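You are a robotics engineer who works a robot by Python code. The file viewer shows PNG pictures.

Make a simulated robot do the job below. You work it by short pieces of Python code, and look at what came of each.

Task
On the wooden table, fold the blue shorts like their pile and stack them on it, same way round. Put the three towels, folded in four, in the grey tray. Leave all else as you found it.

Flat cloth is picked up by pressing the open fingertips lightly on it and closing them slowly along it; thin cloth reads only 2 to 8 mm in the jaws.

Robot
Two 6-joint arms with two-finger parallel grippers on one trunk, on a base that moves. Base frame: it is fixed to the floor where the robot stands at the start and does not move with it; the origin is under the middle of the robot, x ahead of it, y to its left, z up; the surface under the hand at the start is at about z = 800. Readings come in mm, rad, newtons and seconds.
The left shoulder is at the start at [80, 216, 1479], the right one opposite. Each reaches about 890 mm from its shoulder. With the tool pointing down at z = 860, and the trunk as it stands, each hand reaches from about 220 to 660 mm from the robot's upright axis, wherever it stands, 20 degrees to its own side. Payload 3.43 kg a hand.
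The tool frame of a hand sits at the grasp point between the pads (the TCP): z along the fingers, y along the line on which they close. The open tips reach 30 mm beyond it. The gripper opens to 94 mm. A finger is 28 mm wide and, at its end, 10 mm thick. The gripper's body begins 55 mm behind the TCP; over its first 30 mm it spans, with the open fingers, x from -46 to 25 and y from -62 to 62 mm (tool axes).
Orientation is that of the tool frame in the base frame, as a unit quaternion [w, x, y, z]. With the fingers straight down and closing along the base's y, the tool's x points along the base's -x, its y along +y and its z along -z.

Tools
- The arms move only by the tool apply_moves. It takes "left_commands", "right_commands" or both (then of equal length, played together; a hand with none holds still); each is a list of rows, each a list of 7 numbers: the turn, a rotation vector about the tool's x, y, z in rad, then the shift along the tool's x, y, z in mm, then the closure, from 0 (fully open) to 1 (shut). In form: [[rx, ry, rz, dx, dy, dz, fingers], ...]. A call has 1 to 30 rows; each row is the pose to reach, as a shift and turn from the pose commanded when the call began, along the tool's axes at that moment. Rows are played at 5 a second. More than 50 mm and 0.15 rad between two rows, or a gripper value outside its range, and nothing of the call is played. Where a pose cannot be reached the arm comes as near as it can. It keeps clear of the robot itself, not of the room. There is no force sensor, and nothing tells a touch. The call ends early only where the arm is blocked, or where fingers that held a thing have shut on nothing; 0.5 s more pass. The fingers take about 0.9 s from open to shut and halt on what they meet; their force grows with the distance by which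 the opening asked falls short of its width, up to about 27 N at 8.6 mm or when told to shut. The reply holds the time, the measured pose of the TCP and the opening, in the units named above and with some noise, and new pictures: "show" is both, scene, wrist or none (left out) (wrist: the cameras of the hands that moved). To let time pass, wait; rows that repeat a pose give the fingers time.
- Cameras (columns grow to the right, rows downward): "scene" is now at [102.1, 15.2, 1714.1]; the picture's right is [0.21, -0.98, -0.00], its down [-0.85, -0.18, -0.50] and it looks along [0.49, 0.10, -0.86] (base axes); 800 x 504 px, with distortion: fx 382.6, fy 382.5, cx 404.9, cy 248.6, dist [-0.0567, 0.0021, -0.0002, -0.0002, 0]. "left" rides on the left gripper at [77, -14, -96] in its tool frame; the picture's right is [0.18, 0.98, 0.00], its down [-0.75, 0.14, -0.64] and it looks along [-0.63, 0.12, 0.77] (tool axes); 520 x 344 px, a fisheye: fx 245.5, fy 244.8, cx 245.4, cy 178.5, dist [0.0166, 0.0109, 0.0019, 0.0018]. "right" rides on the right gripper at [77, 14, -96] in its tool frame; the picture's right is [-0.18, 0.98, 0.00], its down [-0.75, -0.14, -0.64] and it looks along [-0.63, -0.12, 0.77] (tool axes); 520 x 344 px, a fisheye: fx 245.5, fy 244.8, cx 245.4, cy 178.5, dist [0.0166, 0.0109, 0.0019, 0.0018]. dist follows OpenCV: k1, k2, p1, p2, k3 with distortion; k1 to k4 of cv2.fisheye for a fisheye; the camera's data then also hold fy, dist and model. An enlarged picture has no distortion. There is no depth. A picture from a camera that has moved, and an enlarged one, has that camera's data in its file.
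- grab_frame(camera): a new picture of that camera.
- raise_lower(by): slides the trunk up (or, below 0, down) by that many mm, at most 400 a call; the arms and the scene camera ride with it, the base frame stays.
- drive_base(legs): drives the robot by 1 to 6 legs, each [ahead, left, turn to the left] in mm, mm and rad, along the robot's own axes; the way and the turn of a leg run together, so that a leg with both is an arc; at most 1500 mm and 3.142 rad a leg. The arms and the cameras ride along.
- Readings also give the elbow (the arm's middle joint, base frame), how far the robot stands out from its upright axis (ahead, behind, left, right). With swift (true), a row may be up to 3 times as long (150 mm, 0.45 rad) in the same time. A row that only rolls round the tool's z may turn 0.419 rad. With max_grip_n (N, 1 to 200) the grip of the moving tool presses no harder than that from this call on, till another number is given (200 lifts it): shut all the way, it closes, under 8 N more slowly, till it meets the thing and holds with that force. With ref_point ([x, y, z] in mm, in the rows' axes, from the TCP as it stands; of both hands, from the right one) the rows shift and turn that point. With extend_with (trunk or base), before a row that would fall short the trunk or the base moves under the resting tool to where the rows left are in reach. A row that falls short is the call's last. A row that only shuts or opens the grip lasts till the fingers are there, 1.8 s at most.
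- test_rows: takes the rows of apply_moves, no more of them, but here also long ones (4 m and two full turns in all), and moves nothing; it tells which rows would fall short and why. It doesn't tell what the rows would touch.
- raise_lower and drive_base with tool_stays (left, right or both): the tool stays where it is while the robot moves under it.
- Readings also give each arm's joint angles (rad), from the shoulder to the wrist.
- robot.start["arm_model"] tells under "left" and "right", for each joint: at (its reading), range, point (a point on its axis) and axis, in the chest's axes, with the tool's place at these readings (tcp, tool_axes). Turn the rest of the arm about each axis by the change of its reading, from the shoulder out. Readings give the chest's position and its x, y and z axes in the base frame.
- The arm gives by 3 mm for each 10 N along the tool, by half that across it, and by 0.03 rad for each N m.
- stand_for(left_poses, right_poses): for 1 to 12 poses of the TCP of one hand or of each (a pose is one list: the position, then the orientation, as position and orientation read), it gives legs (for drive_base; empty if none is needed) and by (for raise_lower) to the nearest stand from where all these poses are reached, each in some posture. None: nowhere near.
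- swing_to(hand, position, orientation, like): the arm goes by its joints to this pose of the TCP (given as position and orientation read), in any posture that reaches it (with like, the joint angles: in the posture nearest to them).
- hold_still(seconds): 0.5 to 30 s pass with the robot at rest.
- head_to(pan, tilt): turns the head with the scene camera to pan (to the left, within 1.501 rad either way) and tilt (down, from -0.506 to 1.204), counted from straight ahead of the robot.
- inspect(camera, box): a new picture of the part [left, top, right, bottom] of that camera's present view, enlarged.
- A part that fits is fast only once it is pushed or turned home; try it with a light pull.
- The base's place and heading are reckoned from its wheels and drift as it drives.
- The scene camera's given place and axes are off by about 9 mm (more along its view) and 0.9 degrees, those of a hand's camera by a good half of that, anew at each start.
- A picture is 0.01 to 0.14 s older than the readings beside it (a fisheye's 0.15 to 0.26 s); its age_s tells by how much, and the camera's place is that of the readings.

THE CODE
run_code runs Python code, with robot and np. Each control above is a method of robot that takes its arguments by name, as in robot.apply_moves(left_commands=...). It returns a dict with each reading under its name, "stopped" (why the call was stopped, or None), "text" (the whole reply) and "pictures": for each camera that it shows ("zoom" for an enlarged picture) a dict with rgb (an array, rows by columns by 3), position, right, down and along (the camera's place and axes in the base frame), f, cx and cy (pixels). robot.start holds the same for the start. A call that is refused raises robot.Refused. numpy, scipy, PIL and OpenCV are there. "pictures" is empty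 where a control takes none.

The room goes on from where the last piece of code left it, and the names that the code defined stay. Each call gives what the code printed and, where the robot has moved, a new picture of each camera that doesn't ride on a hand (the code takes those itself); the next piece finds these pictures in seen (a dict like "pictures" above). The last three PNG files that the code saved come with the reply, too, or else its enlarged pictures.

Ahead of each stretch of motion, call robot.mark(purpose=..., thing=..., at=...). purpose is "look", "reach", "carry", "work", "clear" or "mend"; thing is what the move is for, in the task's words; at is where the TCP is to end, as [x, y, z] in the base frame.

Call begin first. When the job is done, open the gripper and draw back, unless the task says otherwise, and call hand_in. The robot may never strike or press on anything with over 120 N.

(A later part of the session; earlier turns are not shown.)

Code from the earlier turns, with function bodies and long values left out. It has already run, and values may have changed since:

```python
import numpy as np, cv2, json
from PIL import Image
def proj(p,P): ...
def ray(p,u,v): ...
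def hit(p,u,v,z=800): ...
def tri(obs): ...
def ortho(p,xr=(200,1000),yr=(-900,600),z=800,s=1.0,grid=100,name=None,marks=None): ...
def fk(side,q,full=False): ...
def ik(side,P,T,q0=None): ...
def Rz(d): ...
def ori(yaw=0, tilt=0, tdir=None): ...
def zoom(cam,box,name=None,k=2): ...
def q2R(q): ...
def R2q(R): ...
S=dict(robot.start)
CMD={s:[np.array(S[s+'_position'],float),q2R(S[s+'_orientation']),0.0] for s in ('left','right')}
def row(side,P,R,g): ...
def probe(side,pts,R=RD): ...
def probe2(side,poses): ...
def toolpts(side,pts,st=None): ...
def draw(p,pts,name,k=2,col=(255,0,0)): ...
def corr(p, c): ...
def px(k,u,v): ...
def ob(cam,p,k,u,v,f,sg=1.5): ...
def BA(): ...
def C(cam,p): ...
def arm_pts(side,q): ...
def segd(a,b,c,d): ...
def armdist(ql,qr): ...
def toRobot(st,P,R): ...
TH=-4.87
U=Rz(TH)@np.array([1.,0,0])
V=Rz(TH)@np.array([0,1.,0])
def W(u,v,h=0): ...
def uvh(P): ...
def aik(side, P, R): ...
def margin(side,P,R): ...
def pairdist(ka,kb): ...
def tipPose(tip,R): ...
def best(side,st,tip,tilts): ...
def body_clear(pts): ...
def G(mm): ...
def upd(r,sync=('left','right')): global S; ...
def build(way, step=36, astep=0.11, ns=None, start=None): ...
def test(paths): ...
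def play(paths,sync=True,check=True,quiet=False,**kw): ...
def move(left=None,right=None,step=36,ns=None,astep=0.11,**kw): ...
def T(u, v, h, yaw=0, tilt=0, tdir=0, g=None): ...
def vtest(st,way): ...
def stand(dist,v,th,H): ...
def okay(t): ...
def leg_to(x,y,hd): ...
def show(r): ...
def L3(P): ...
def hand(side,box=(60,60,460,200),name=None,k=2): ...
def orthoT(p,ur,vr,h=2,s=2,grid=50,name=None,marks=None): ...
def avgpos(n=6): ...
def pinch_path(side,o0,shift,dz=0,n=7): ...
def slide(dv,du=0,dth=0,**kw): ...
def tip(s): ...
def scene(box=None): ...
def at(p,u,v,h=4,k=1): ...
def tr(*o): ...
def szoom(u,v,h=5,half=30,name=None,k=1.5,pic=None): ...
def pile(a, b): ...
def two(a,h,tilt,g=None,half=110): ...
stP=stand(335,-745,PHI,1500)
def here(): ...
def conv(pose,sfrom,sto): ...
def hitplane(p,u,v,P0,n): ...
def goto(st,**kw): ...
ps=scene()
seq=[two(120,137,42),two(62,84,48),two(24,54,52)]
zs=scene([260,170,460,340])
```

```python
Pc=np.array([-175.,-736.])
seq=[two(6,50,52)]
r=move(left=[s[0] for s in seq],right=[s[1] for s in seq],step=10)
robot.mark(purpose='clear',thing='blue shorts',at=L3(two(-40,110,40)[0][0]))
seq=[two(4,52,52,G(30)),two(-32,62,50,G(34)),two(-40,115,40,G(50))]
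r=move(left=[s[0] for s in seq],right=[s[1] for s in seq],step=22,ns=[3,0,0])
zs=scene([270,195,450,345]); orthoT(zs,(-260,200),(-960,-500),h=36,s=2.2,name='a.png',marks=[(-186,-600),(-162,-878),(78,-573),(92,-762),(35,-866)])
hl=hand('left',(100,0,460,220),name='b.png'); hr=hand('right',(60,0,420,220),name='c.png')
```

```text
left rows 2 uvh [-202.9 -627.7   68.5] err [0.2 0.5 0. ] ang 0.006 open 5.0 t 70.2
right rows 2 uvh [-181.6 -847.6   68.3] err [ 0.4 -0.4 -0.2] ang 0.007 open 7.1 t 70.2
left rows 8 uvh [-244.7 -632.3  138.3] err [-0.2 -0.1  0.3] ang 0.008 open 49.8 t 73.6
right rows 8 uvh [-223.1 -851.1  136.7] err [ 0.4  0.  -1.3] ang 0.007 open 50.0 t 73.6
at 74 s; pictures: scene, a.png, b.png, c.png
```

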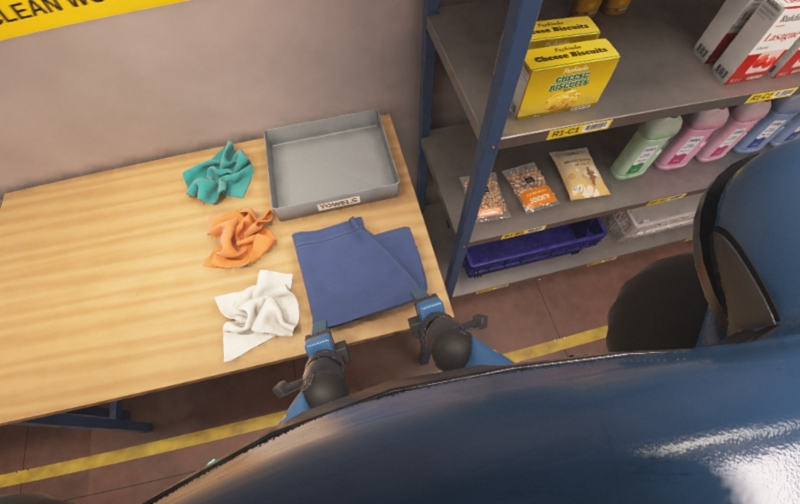

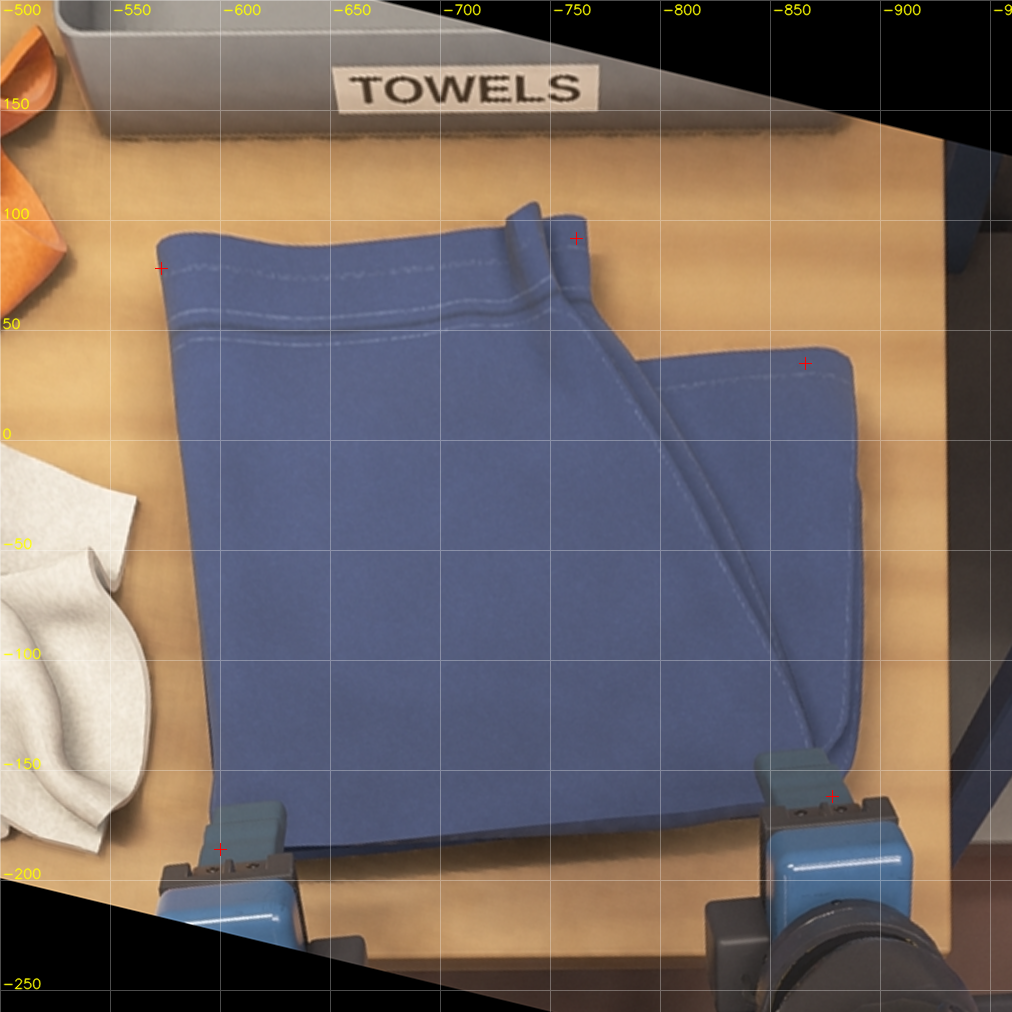

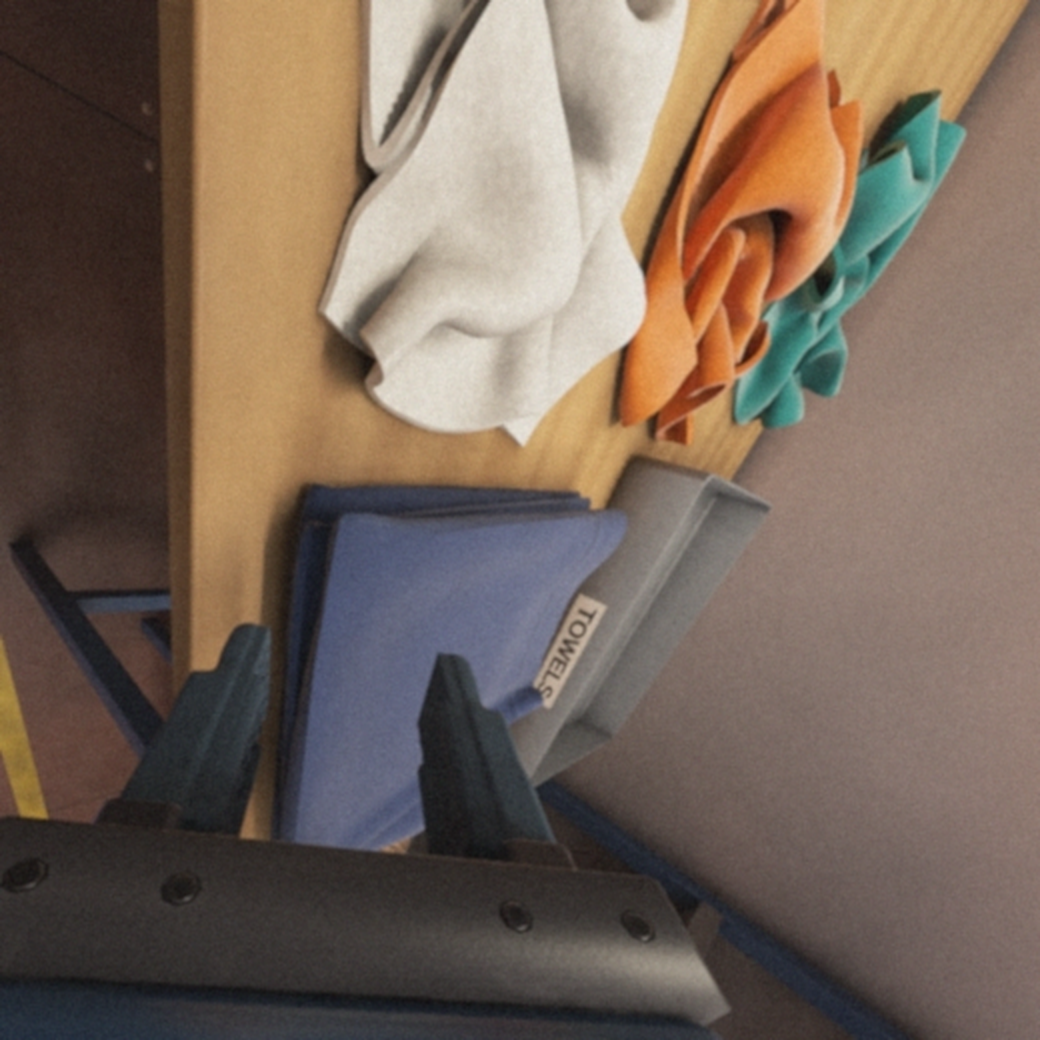

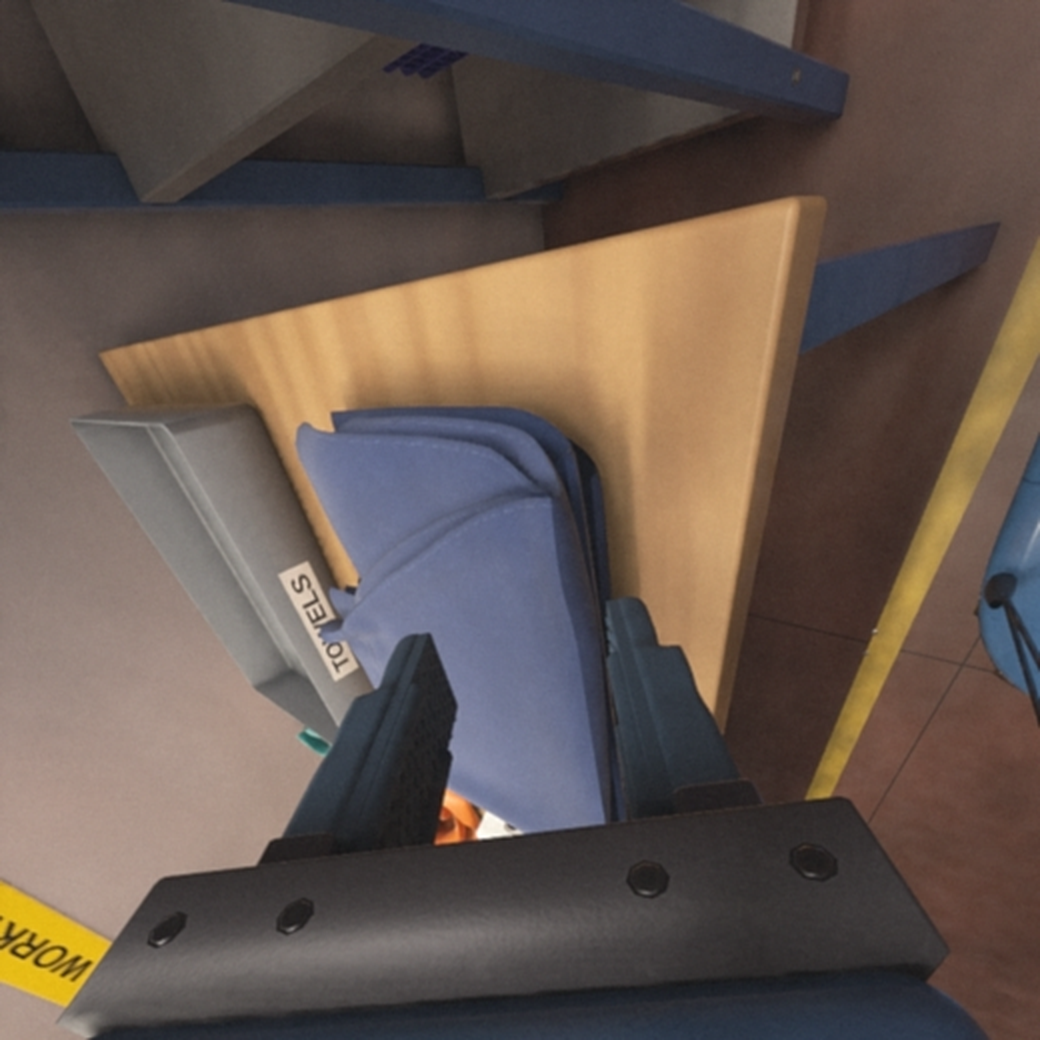

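```python
tw=szoom(-110,-455,20,half=52,name='a.png',k=2)
to=szoom(140,-425,20,half=38,name='b.png',k=2)
tt=szoom(370,-375,20,half=36,name='c.png',k=2)
```

```text
at 74 s; pictures: a.png, b.png, c.png
```

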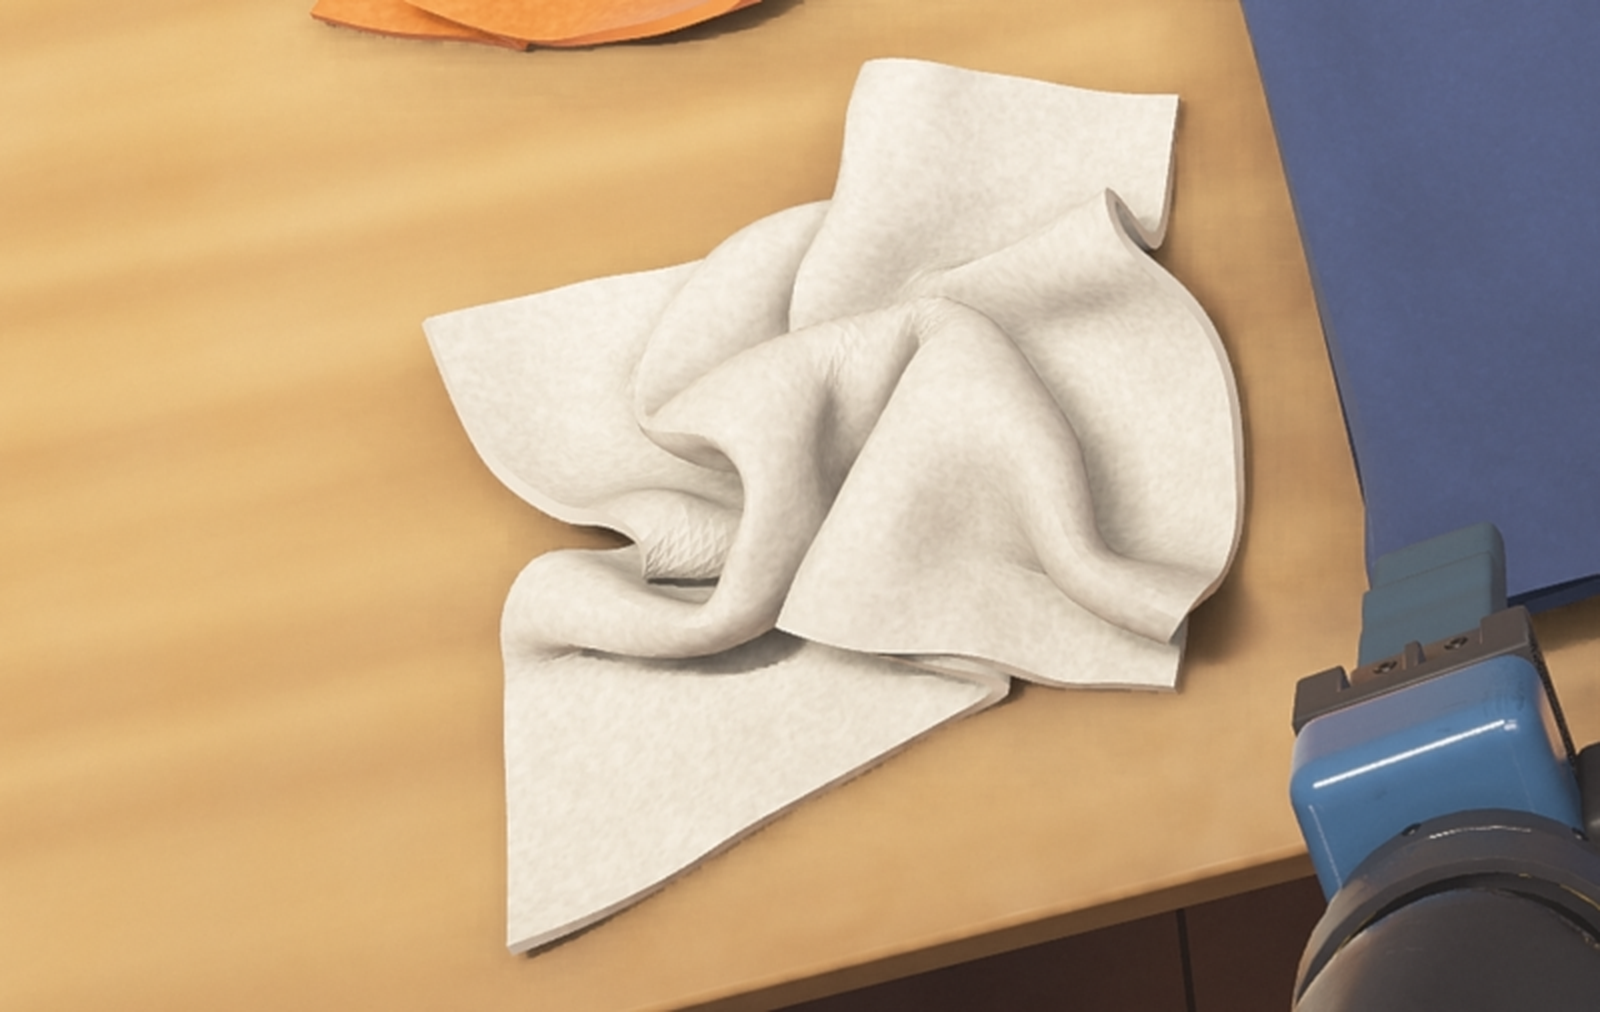

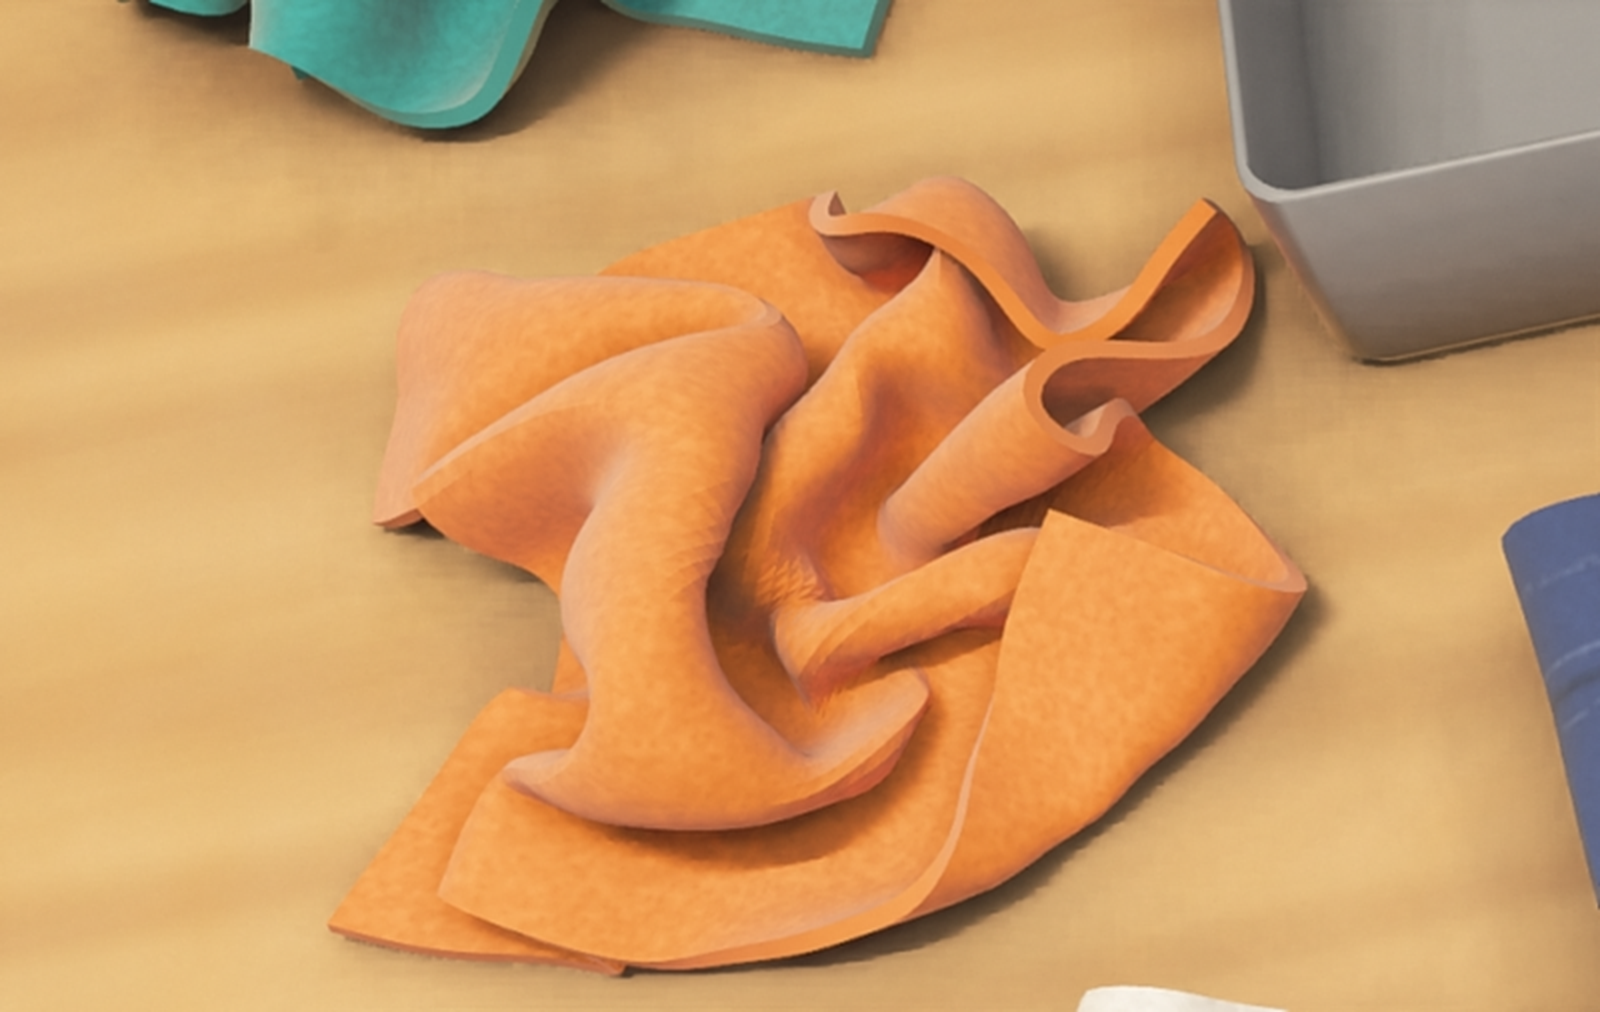

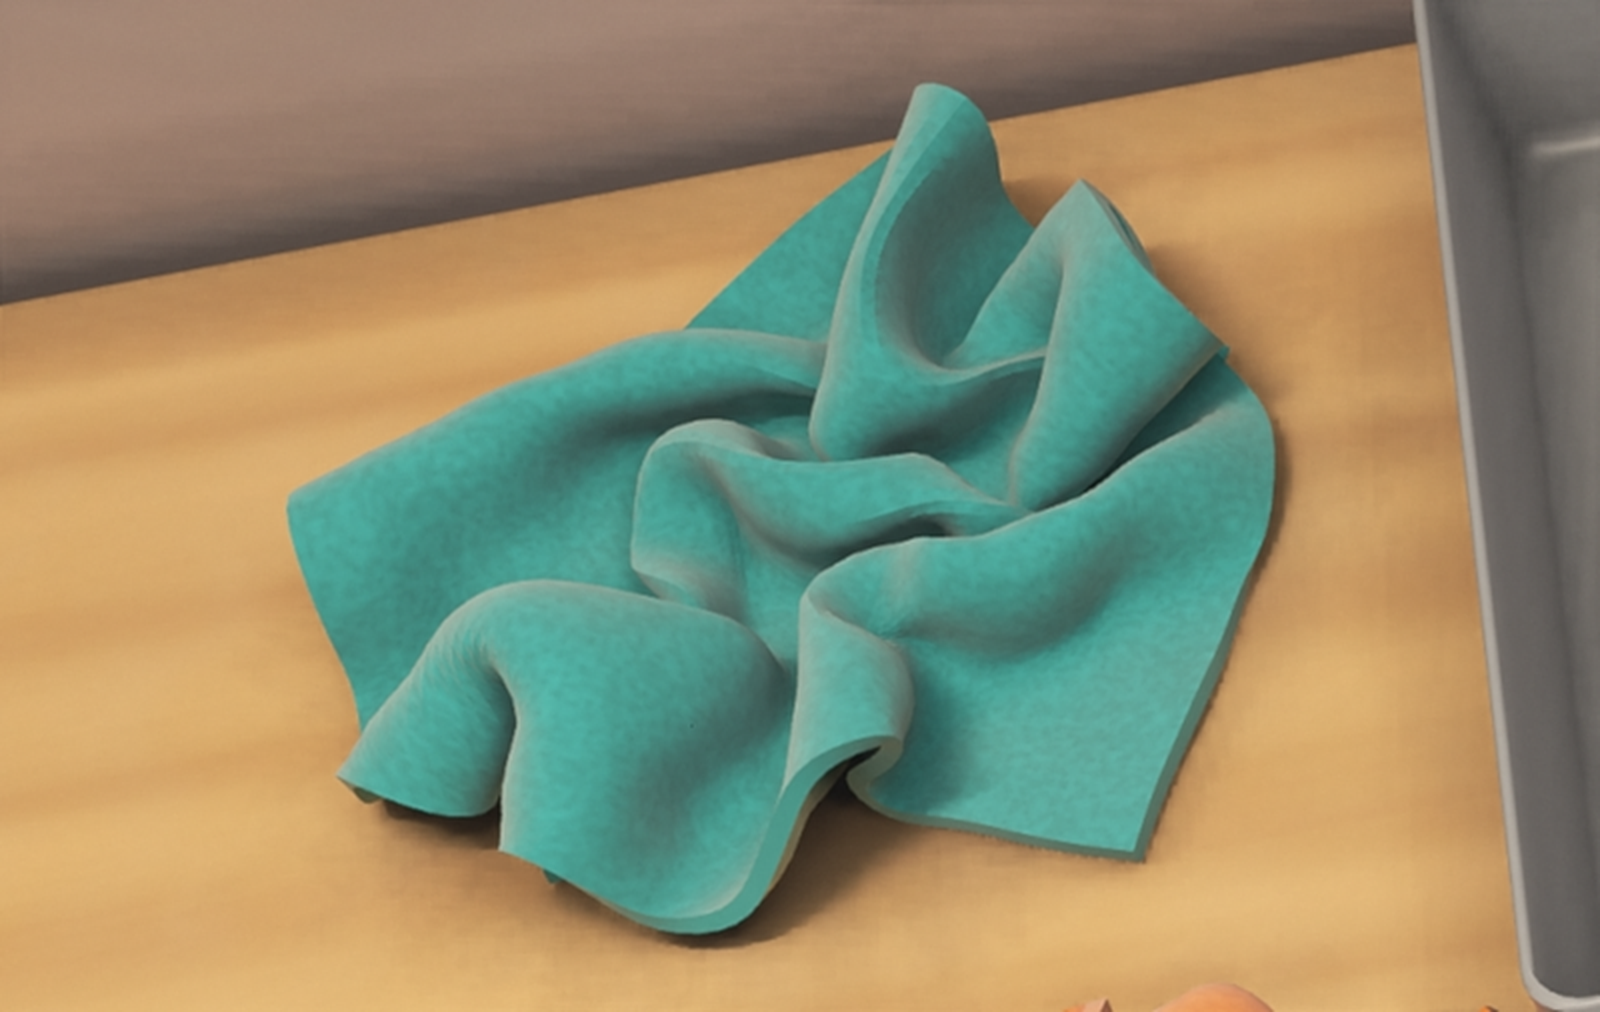

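```python
print('white NR',tr((tw,2,1177,685),(hl,2,320,310)))
print('curl top',tr((tw,2,1172,638),(hl,2,362,335)))
print('white FR',tr((tw,2,1178,97),(hl,2,524,446)))
print('white NL',at(tw,510,945,6,2),'FL',at(tw,425,322,22,2))
hl2=hand('left',(150,0,330,100),name='b.png')
orthoT(tw,(-250,30),(-610,-320),h=8,s=3.5,grid=20,name='a.png')
```

```text
white NR (array([-175.7, -536.3,   -1.1]), array([0.1, 0.1]))
curl top (array([-169.7, -540.9,   20. ]), array([0.4, 0.4]))
white FR (array([ -10.9, -554.9,    5. ]), array([0.4, 0.4]))
white NL [-204. -368.    6.] FL [ -37. -356.   22.]
at 74 s; pictures: b.png, a.png
```

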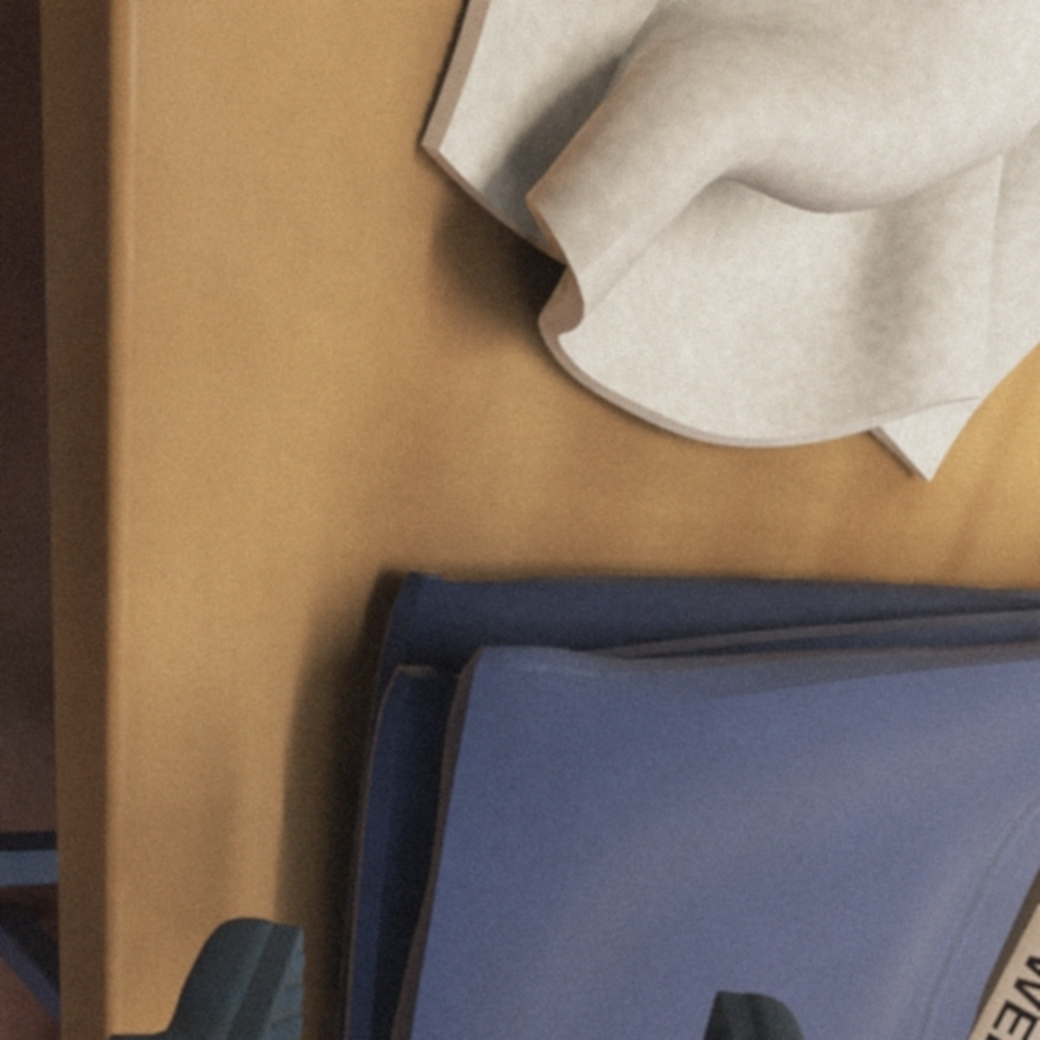

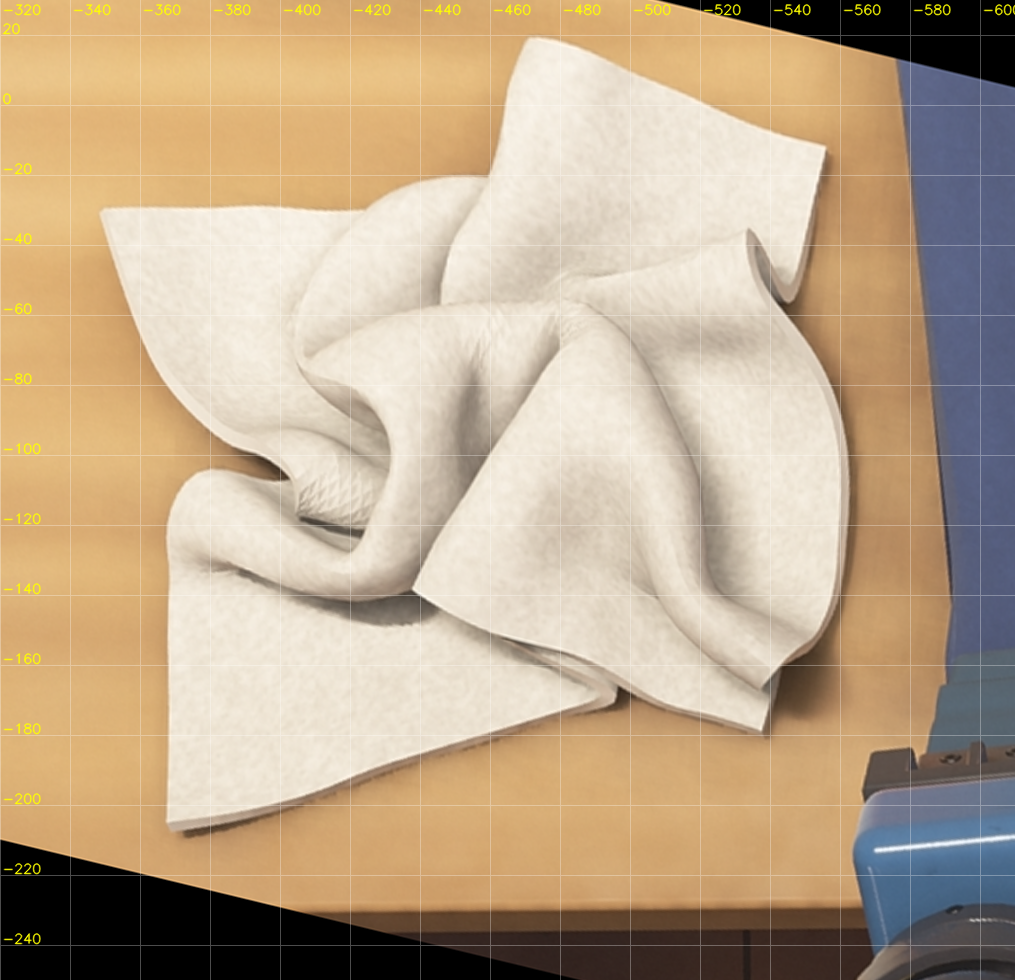

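```python
print(tip('left'), tip('right'), here())
stT=stand(183,-425,0,1385)
gl=T(-51,-377,55,-34,0,0,G(38)); gr=T(-24,-533,55,30,0,0,G(36))
def pair(u,v,h,tilt,half=116,yaw=0,g=None,d=45):
    c,s=np.cos(np.radians(yaw)),np.sin(np.radians(yaw))
    return T(u-half*s,v+half*c,h,yaw-d,tilt,yaw,g),T(u+half*s,v-half*c,h,yaw+d,tilt,yaw,g)
seq=[(gl,gr),(T(-51,-377,3,-34),T(-24,-533,3,30)),pair(-10,-440,120,20,90),pair(60,-400,260,40,105),pair(95,-300,335,45),pair(100,-160,335,45),pair(90,-160,275,42),pair(0,-160,190,32),pair(-80,-160,120,22),pair(0,-160,85,18),pair(45,-160,12,8)]
print(vtest(stT,{'left':[s[0] for s in seq],'right':[s[1] for s in seq]}))
print(vtest(stT,{'right':[T(0,-160,60,0,12),T(0,-160,5,0,8),T(0,-200,180,20,30,30),T(200,-500,250,70,42),T(420,-630,240,90,45),T(420,-630,150,90,45),T(290,-630,25,90,42)],'left':[T(-50,50,150,-45,25)]*7}))
```

```text
[-225.59722674 -630.52401145  115.23960393] [-203.87938284 -849.23133719  113.70094621] (-17.7, -556.5, np.float64(1.3178029288008934), 1499.8)
left hand would fall short: row 9 (row 9: the arm would meet the robot's body; short by 24.0 mm and 0.035 rad; another posture of the arm reaches the last pose; with extend_with the robot looks for a place from which the rows are in reach)
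right hand would fall short: row 8, 9, 10 (row 8: the arm would meet the robot's body; short by 70.0 mm and 0.105 rad; another posture of the arm reaches the last pose; with extend_with the robot looks for a place from which the rows are in reach)
left hand would fall short: row 1, 2, 3, 4, 5, 6, 7 (row 1: the arm would meet the robot's body; short by 236.0 mm and 0.454 rad; another posture of the arm reaches the last pose; with extend_with the robot looks for a place from which the rows are in reach)
right hand would fall short: row 1, 2, 3 (row 1: the arm would meet the robot's body; short by 206.0 mm and 0.785 rad; another posture of the arm reaches the last pose; with extend_with the robot looks for a place from which the rows are in reach)
at 74 s; pictures: scene
```

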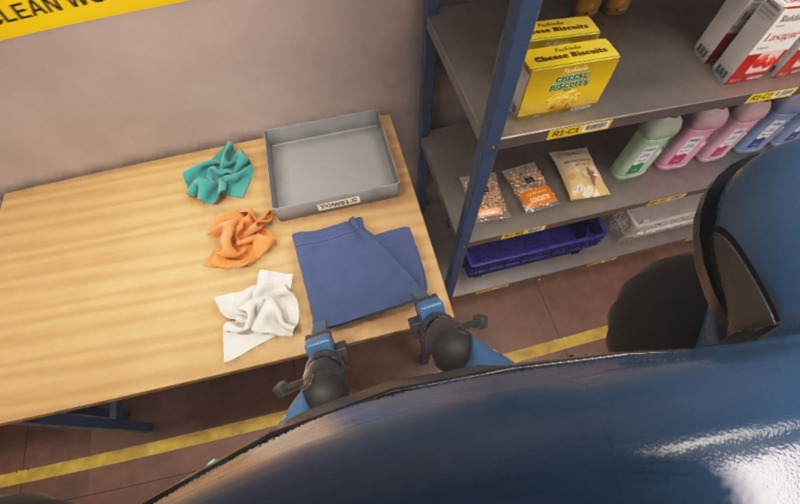

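```python
WY=20; WC=np.array([0.,-175.])   # work area: yaw and origin
def wk(a,b=0):
    c,s=np.cos(np.radians(WY)),np.sin(np.radians(WY)); return WC[0]+a*c-b*s,WC[1]+a*s+b*c
def wp(a,h,tilt,half=116,g=None,b=0): return pair(*wk(a,b),h,tilt,half,WY,g)
for th,H in ((20,1400),(20,1430)):
    stT=stand(185,-430,th,H)
    seq=[(gl,gr),(T(-51,-377,3,-34),T(-24,-533,3,30)),pair(-10,-430,120,22,90,8),pair(50,-370,260,40,105,14),pair(90,-260,335,45,112,18),wp(95,335,45),wp(85,275,42),wp(0,190,32),wp(-80,120,22),wp(0,85,18),wp(45,12,8)]
    print(H,vtest(stT,{'left':[s[0] for s in seq],'right':[s[1] for s in seq]}))
    sr=[wp(45,60,10)[1],T(*wk(0),60,WY,10,WY),T(*wk(0),5,WY,0,WY),T(20,-220,180,40,30,30),T(200,-500,250,70,42),T(420,-630,240,90,45),T(420,-630,150,90,45),T(290,-630,25,90,42),T(420,-790,240,90,45),T(420,-790,150,90,45),T(290,-790,25,90,42)]
    print(vtest(stT,{'right':sr,'left':[wp(45,60,10)[0]]+[T(*wk(-60,260),120,WY-45,20,WY)]*(len(sr)-1)}))
```

```text
1400 every row is in reach
every row is in reach
1430 every row is in reach
every row is in reach
at 74 s; pictures: scene
```

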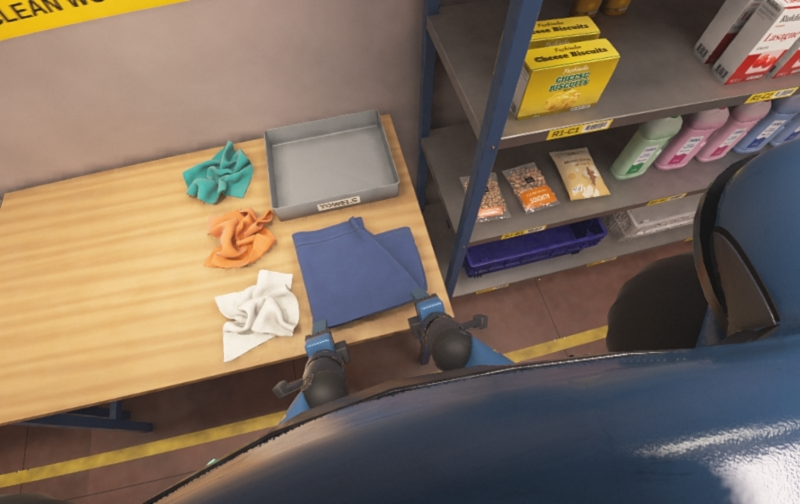

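```python
def legs_to(sts):
    keep=S['robot x, y, heading']; L=[]
    for st in sts:
        L.append(leg_to(*st[:3])); S['robot x, y, heading']=[st[0],st[1],np.radians(st[2])]
    S['robot x, y, heading']=keep
    return L
def drive(sts,**kw):
    r=robot.drive_base(legs=legs_to(sts),**kw); upd(r)
    print(r['stopped'],'base',np.round(uvh(np.r_[S['robot x, y, heading'][:2],0])[:2]),round(np.degrees(S['robot x, y, heading'][2])-TH,1),'H',S['chest position'][2],'t',S['clock'])
    return r
stT=stand(185,-430,20,1425)
robot.mark(purpose='reach',thing='white towel',at=L3(gr[0]))
r=drive([stand(305,-610,10,1500),stT])
ps=scene(); orthoT(ps,(-260,500),(-940,100),h=5,s=1.3,name='a.png',marks=[(-11,-555),(-204,-368),(163,-538),(164,-881)])
print(tip('left'),tip('right'))
```

```text
None base [-413. -429.] 20.2 H 1499.8 t 77.0
[-113.42067527 -234.84986642  114.68280182] [ -39.61070368 -441.93711033  113.47223148]
at 77 s; pictures: scene, a.png
```

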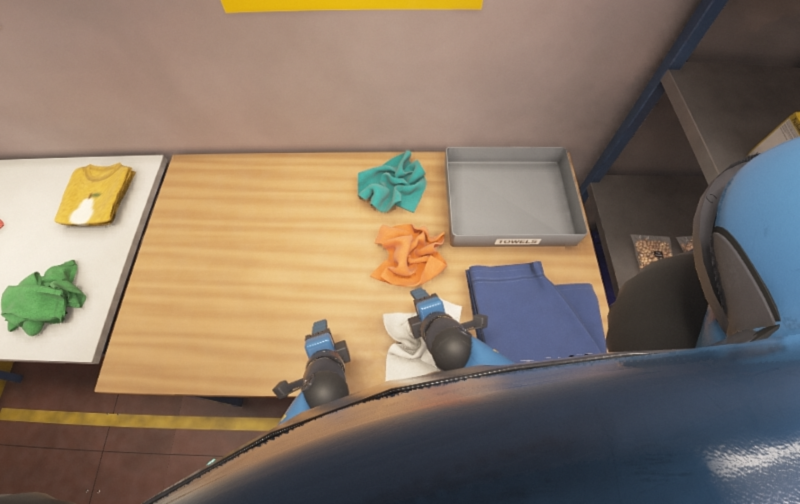

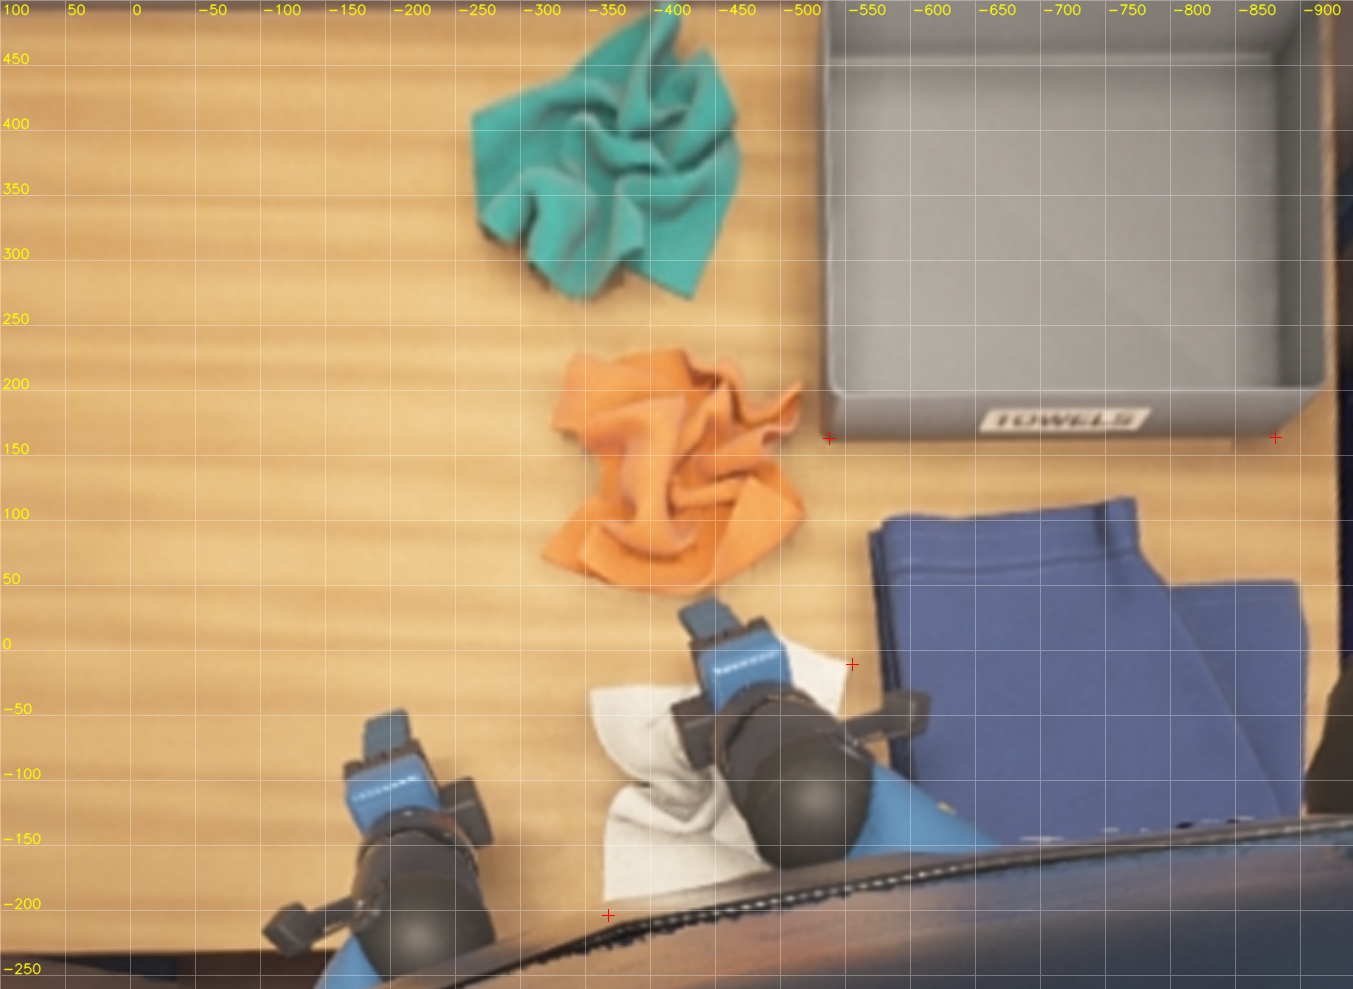

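```python
to2=szoom(140,-420,20,half=38); tt2=szoom(370,-370,20,half=36)
gl=T(-51,-374,125,-34,0,0,G(38)); gr=T(-23,-530,125,30,0,0,G(36))
r=move(left=[gl],right=[gr])
r=robot.raise_lower(by=1425-S['chest position'][2]); upd(r)
print(tip('left'),tip('right'))
hl=hand('left',(130,20,390,220),name='b.png'); hr=hand('right',(130,20,390,220),name='c.png')
def fing(u,v,yaw,o):
    c,s=np.cos(np.radians(yaw)),np.sin(np.radians(yaw))
    return [(u+a*c-b*s,v+a*s+b*c) for a in (-14,14) for b in (-o/2-10,-o/2,o/2,o/2+10)]
im=np.hstack([orthoT(hl,(-120,20),(-440,-300),h=15,s=4,grid=20,marks=fing(-51,-374,-34,38)),orthoT(hr,(-90,50),(-600,-460),h=6,s=4,grid=20,marks=fing(-23,-530,30,36))])
Image.fromarray(im).save('a.png')
```

```text
left rows 16 uvh [ -51.5 -375.6  155.5] err [-0.6 -1.6  0.5] ang 0.004 open 37.8 t 80.7
right rows 16 uvh [ -23.3 -531.9  155.7] err [-0.5 -1.9  0.7] ang 0.003 open 35.1 t 80.7
[ -51.51338255 -375.58920662   50.90023997] [ -23.66122263 -532.01628678   50.40005999]
at 82 s; pictures: scene, b.png, c.png, a.png
```

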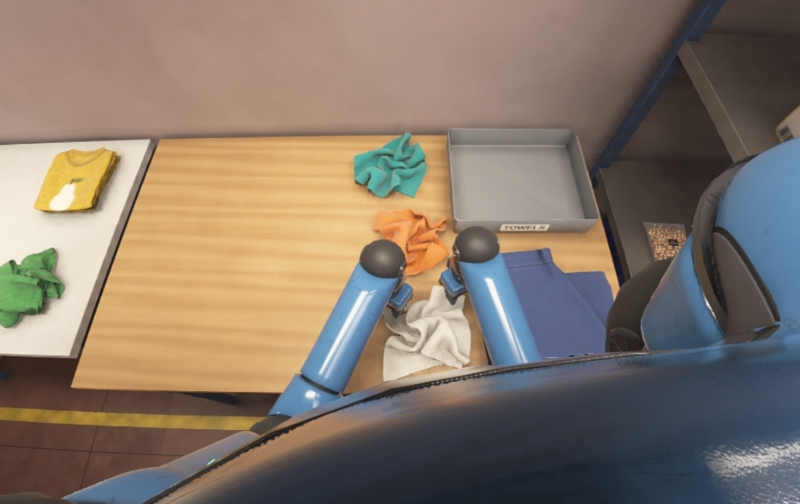

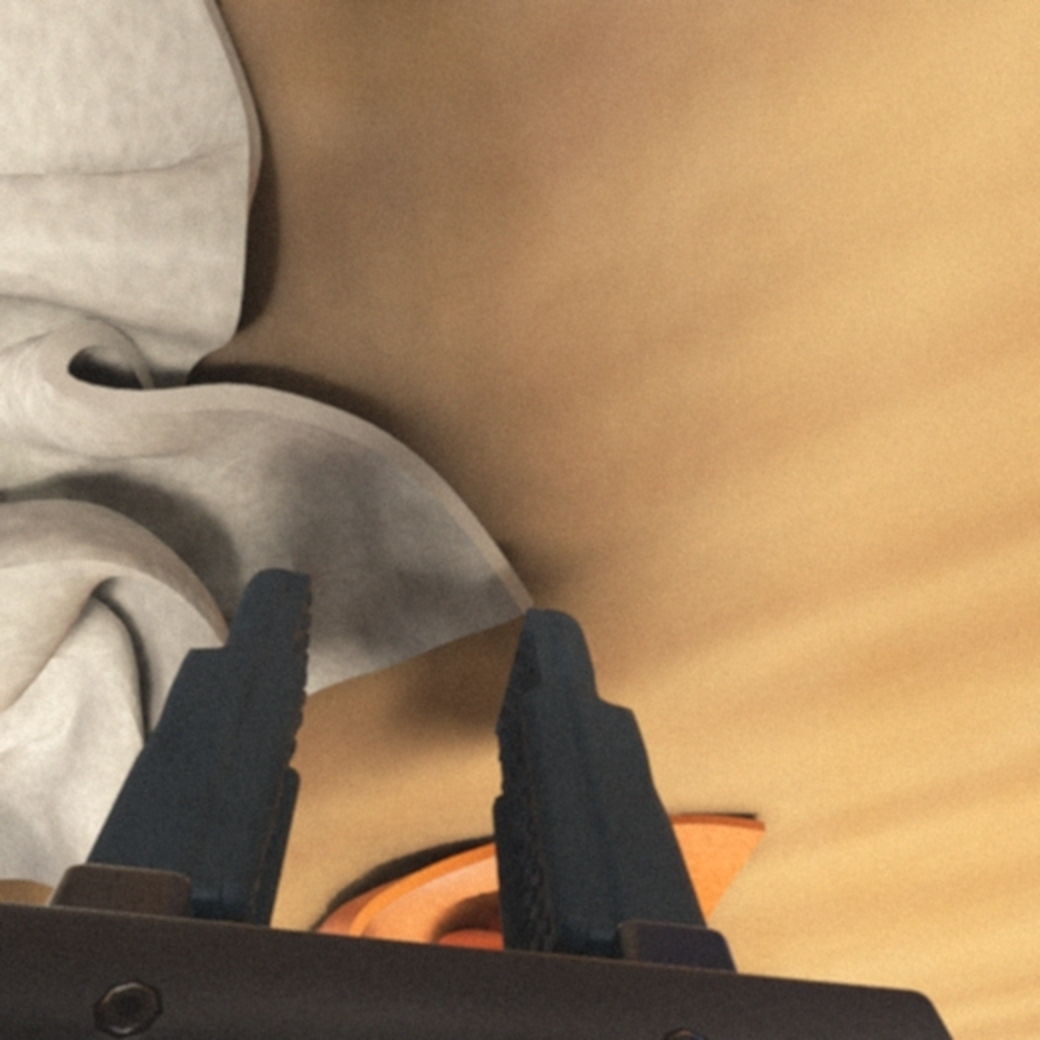

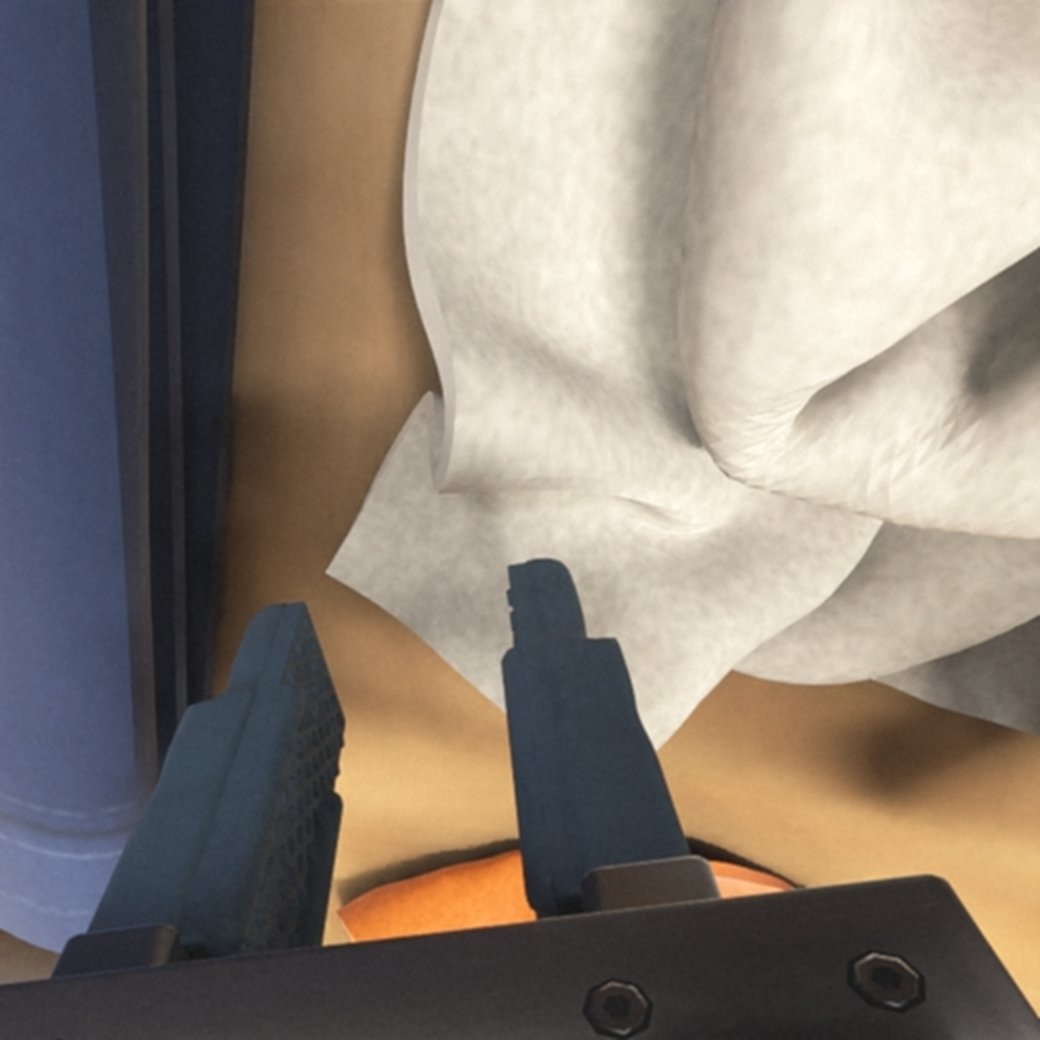

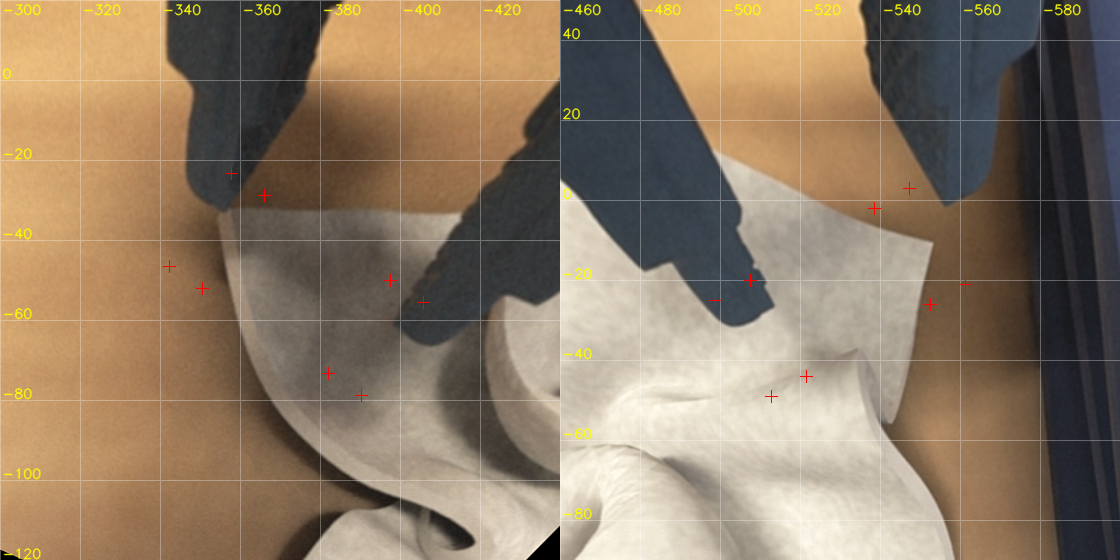

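```python
def udir(az): return U*np.cos(np.radians(az))+V*np.sin(np.radians(az))
def pinch(spec,n=6,pre=14,look=True):
    # spec: side -> dict(u,v,h,yaw,o,inw=azimuth of the inner finger or None,tilt,tdir)
    way={}
    for s,d in spec.items():
        a=(d['yaw'],d.get('tilt',0),d.get('tdir',0))
        way[s]=[T(d['u'],d['v'],d['h']+d.get('pre',pre),*a,G(d['o'])),T(d['u'],d['v'],d['h'],*a)]
    pa=build(way,step=20,ns=[0,2])
    old={s:list(CMD[s]) for s in CMD}
    for s,d in spec.items():
        CMD[s]=list(pa[s][-1])
        sh=np.zeros(3) if d.get('inw') is None else udir(d['inw'])*(d['o']-8)/2*d.get('f',0.8)
        pa[s]=pa[s]+pinch_path(s,d['o'],sh,0,n)
        CMD[s]=old[s]
    return play(pa,sync=False)
robot.mark(purpose='reach',thing='white towel',at=L3(T(-17,-528,3)[0]))
r=pinch({'left':dict(u=-45,v=-368.5,h=2.5,yaw=-34,o=44,inw=236,pre=26),'right':dict(u=-17,v=-528,h=2.5,yaw=22,o=36,inw=112,pre=26)},n=5)
hl=hand('left',(150,60,370,220),name='b.png'); hr=hand('right',(150,60,370,220),name='c.png')
```

```text
left rows 10 uvh [ -52.  -379.8   34.8] err [1.1 0.6 2.3] ang 0.008 open 4.8 t 85.2
right rows 10 uvh [ -20.4 -518.1   35.9] err [ 0.8 -0.6  3.4] ang 0.009 open 3.1 t 85.2
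at 85 s; pictures: scene, b.png, c.png
```

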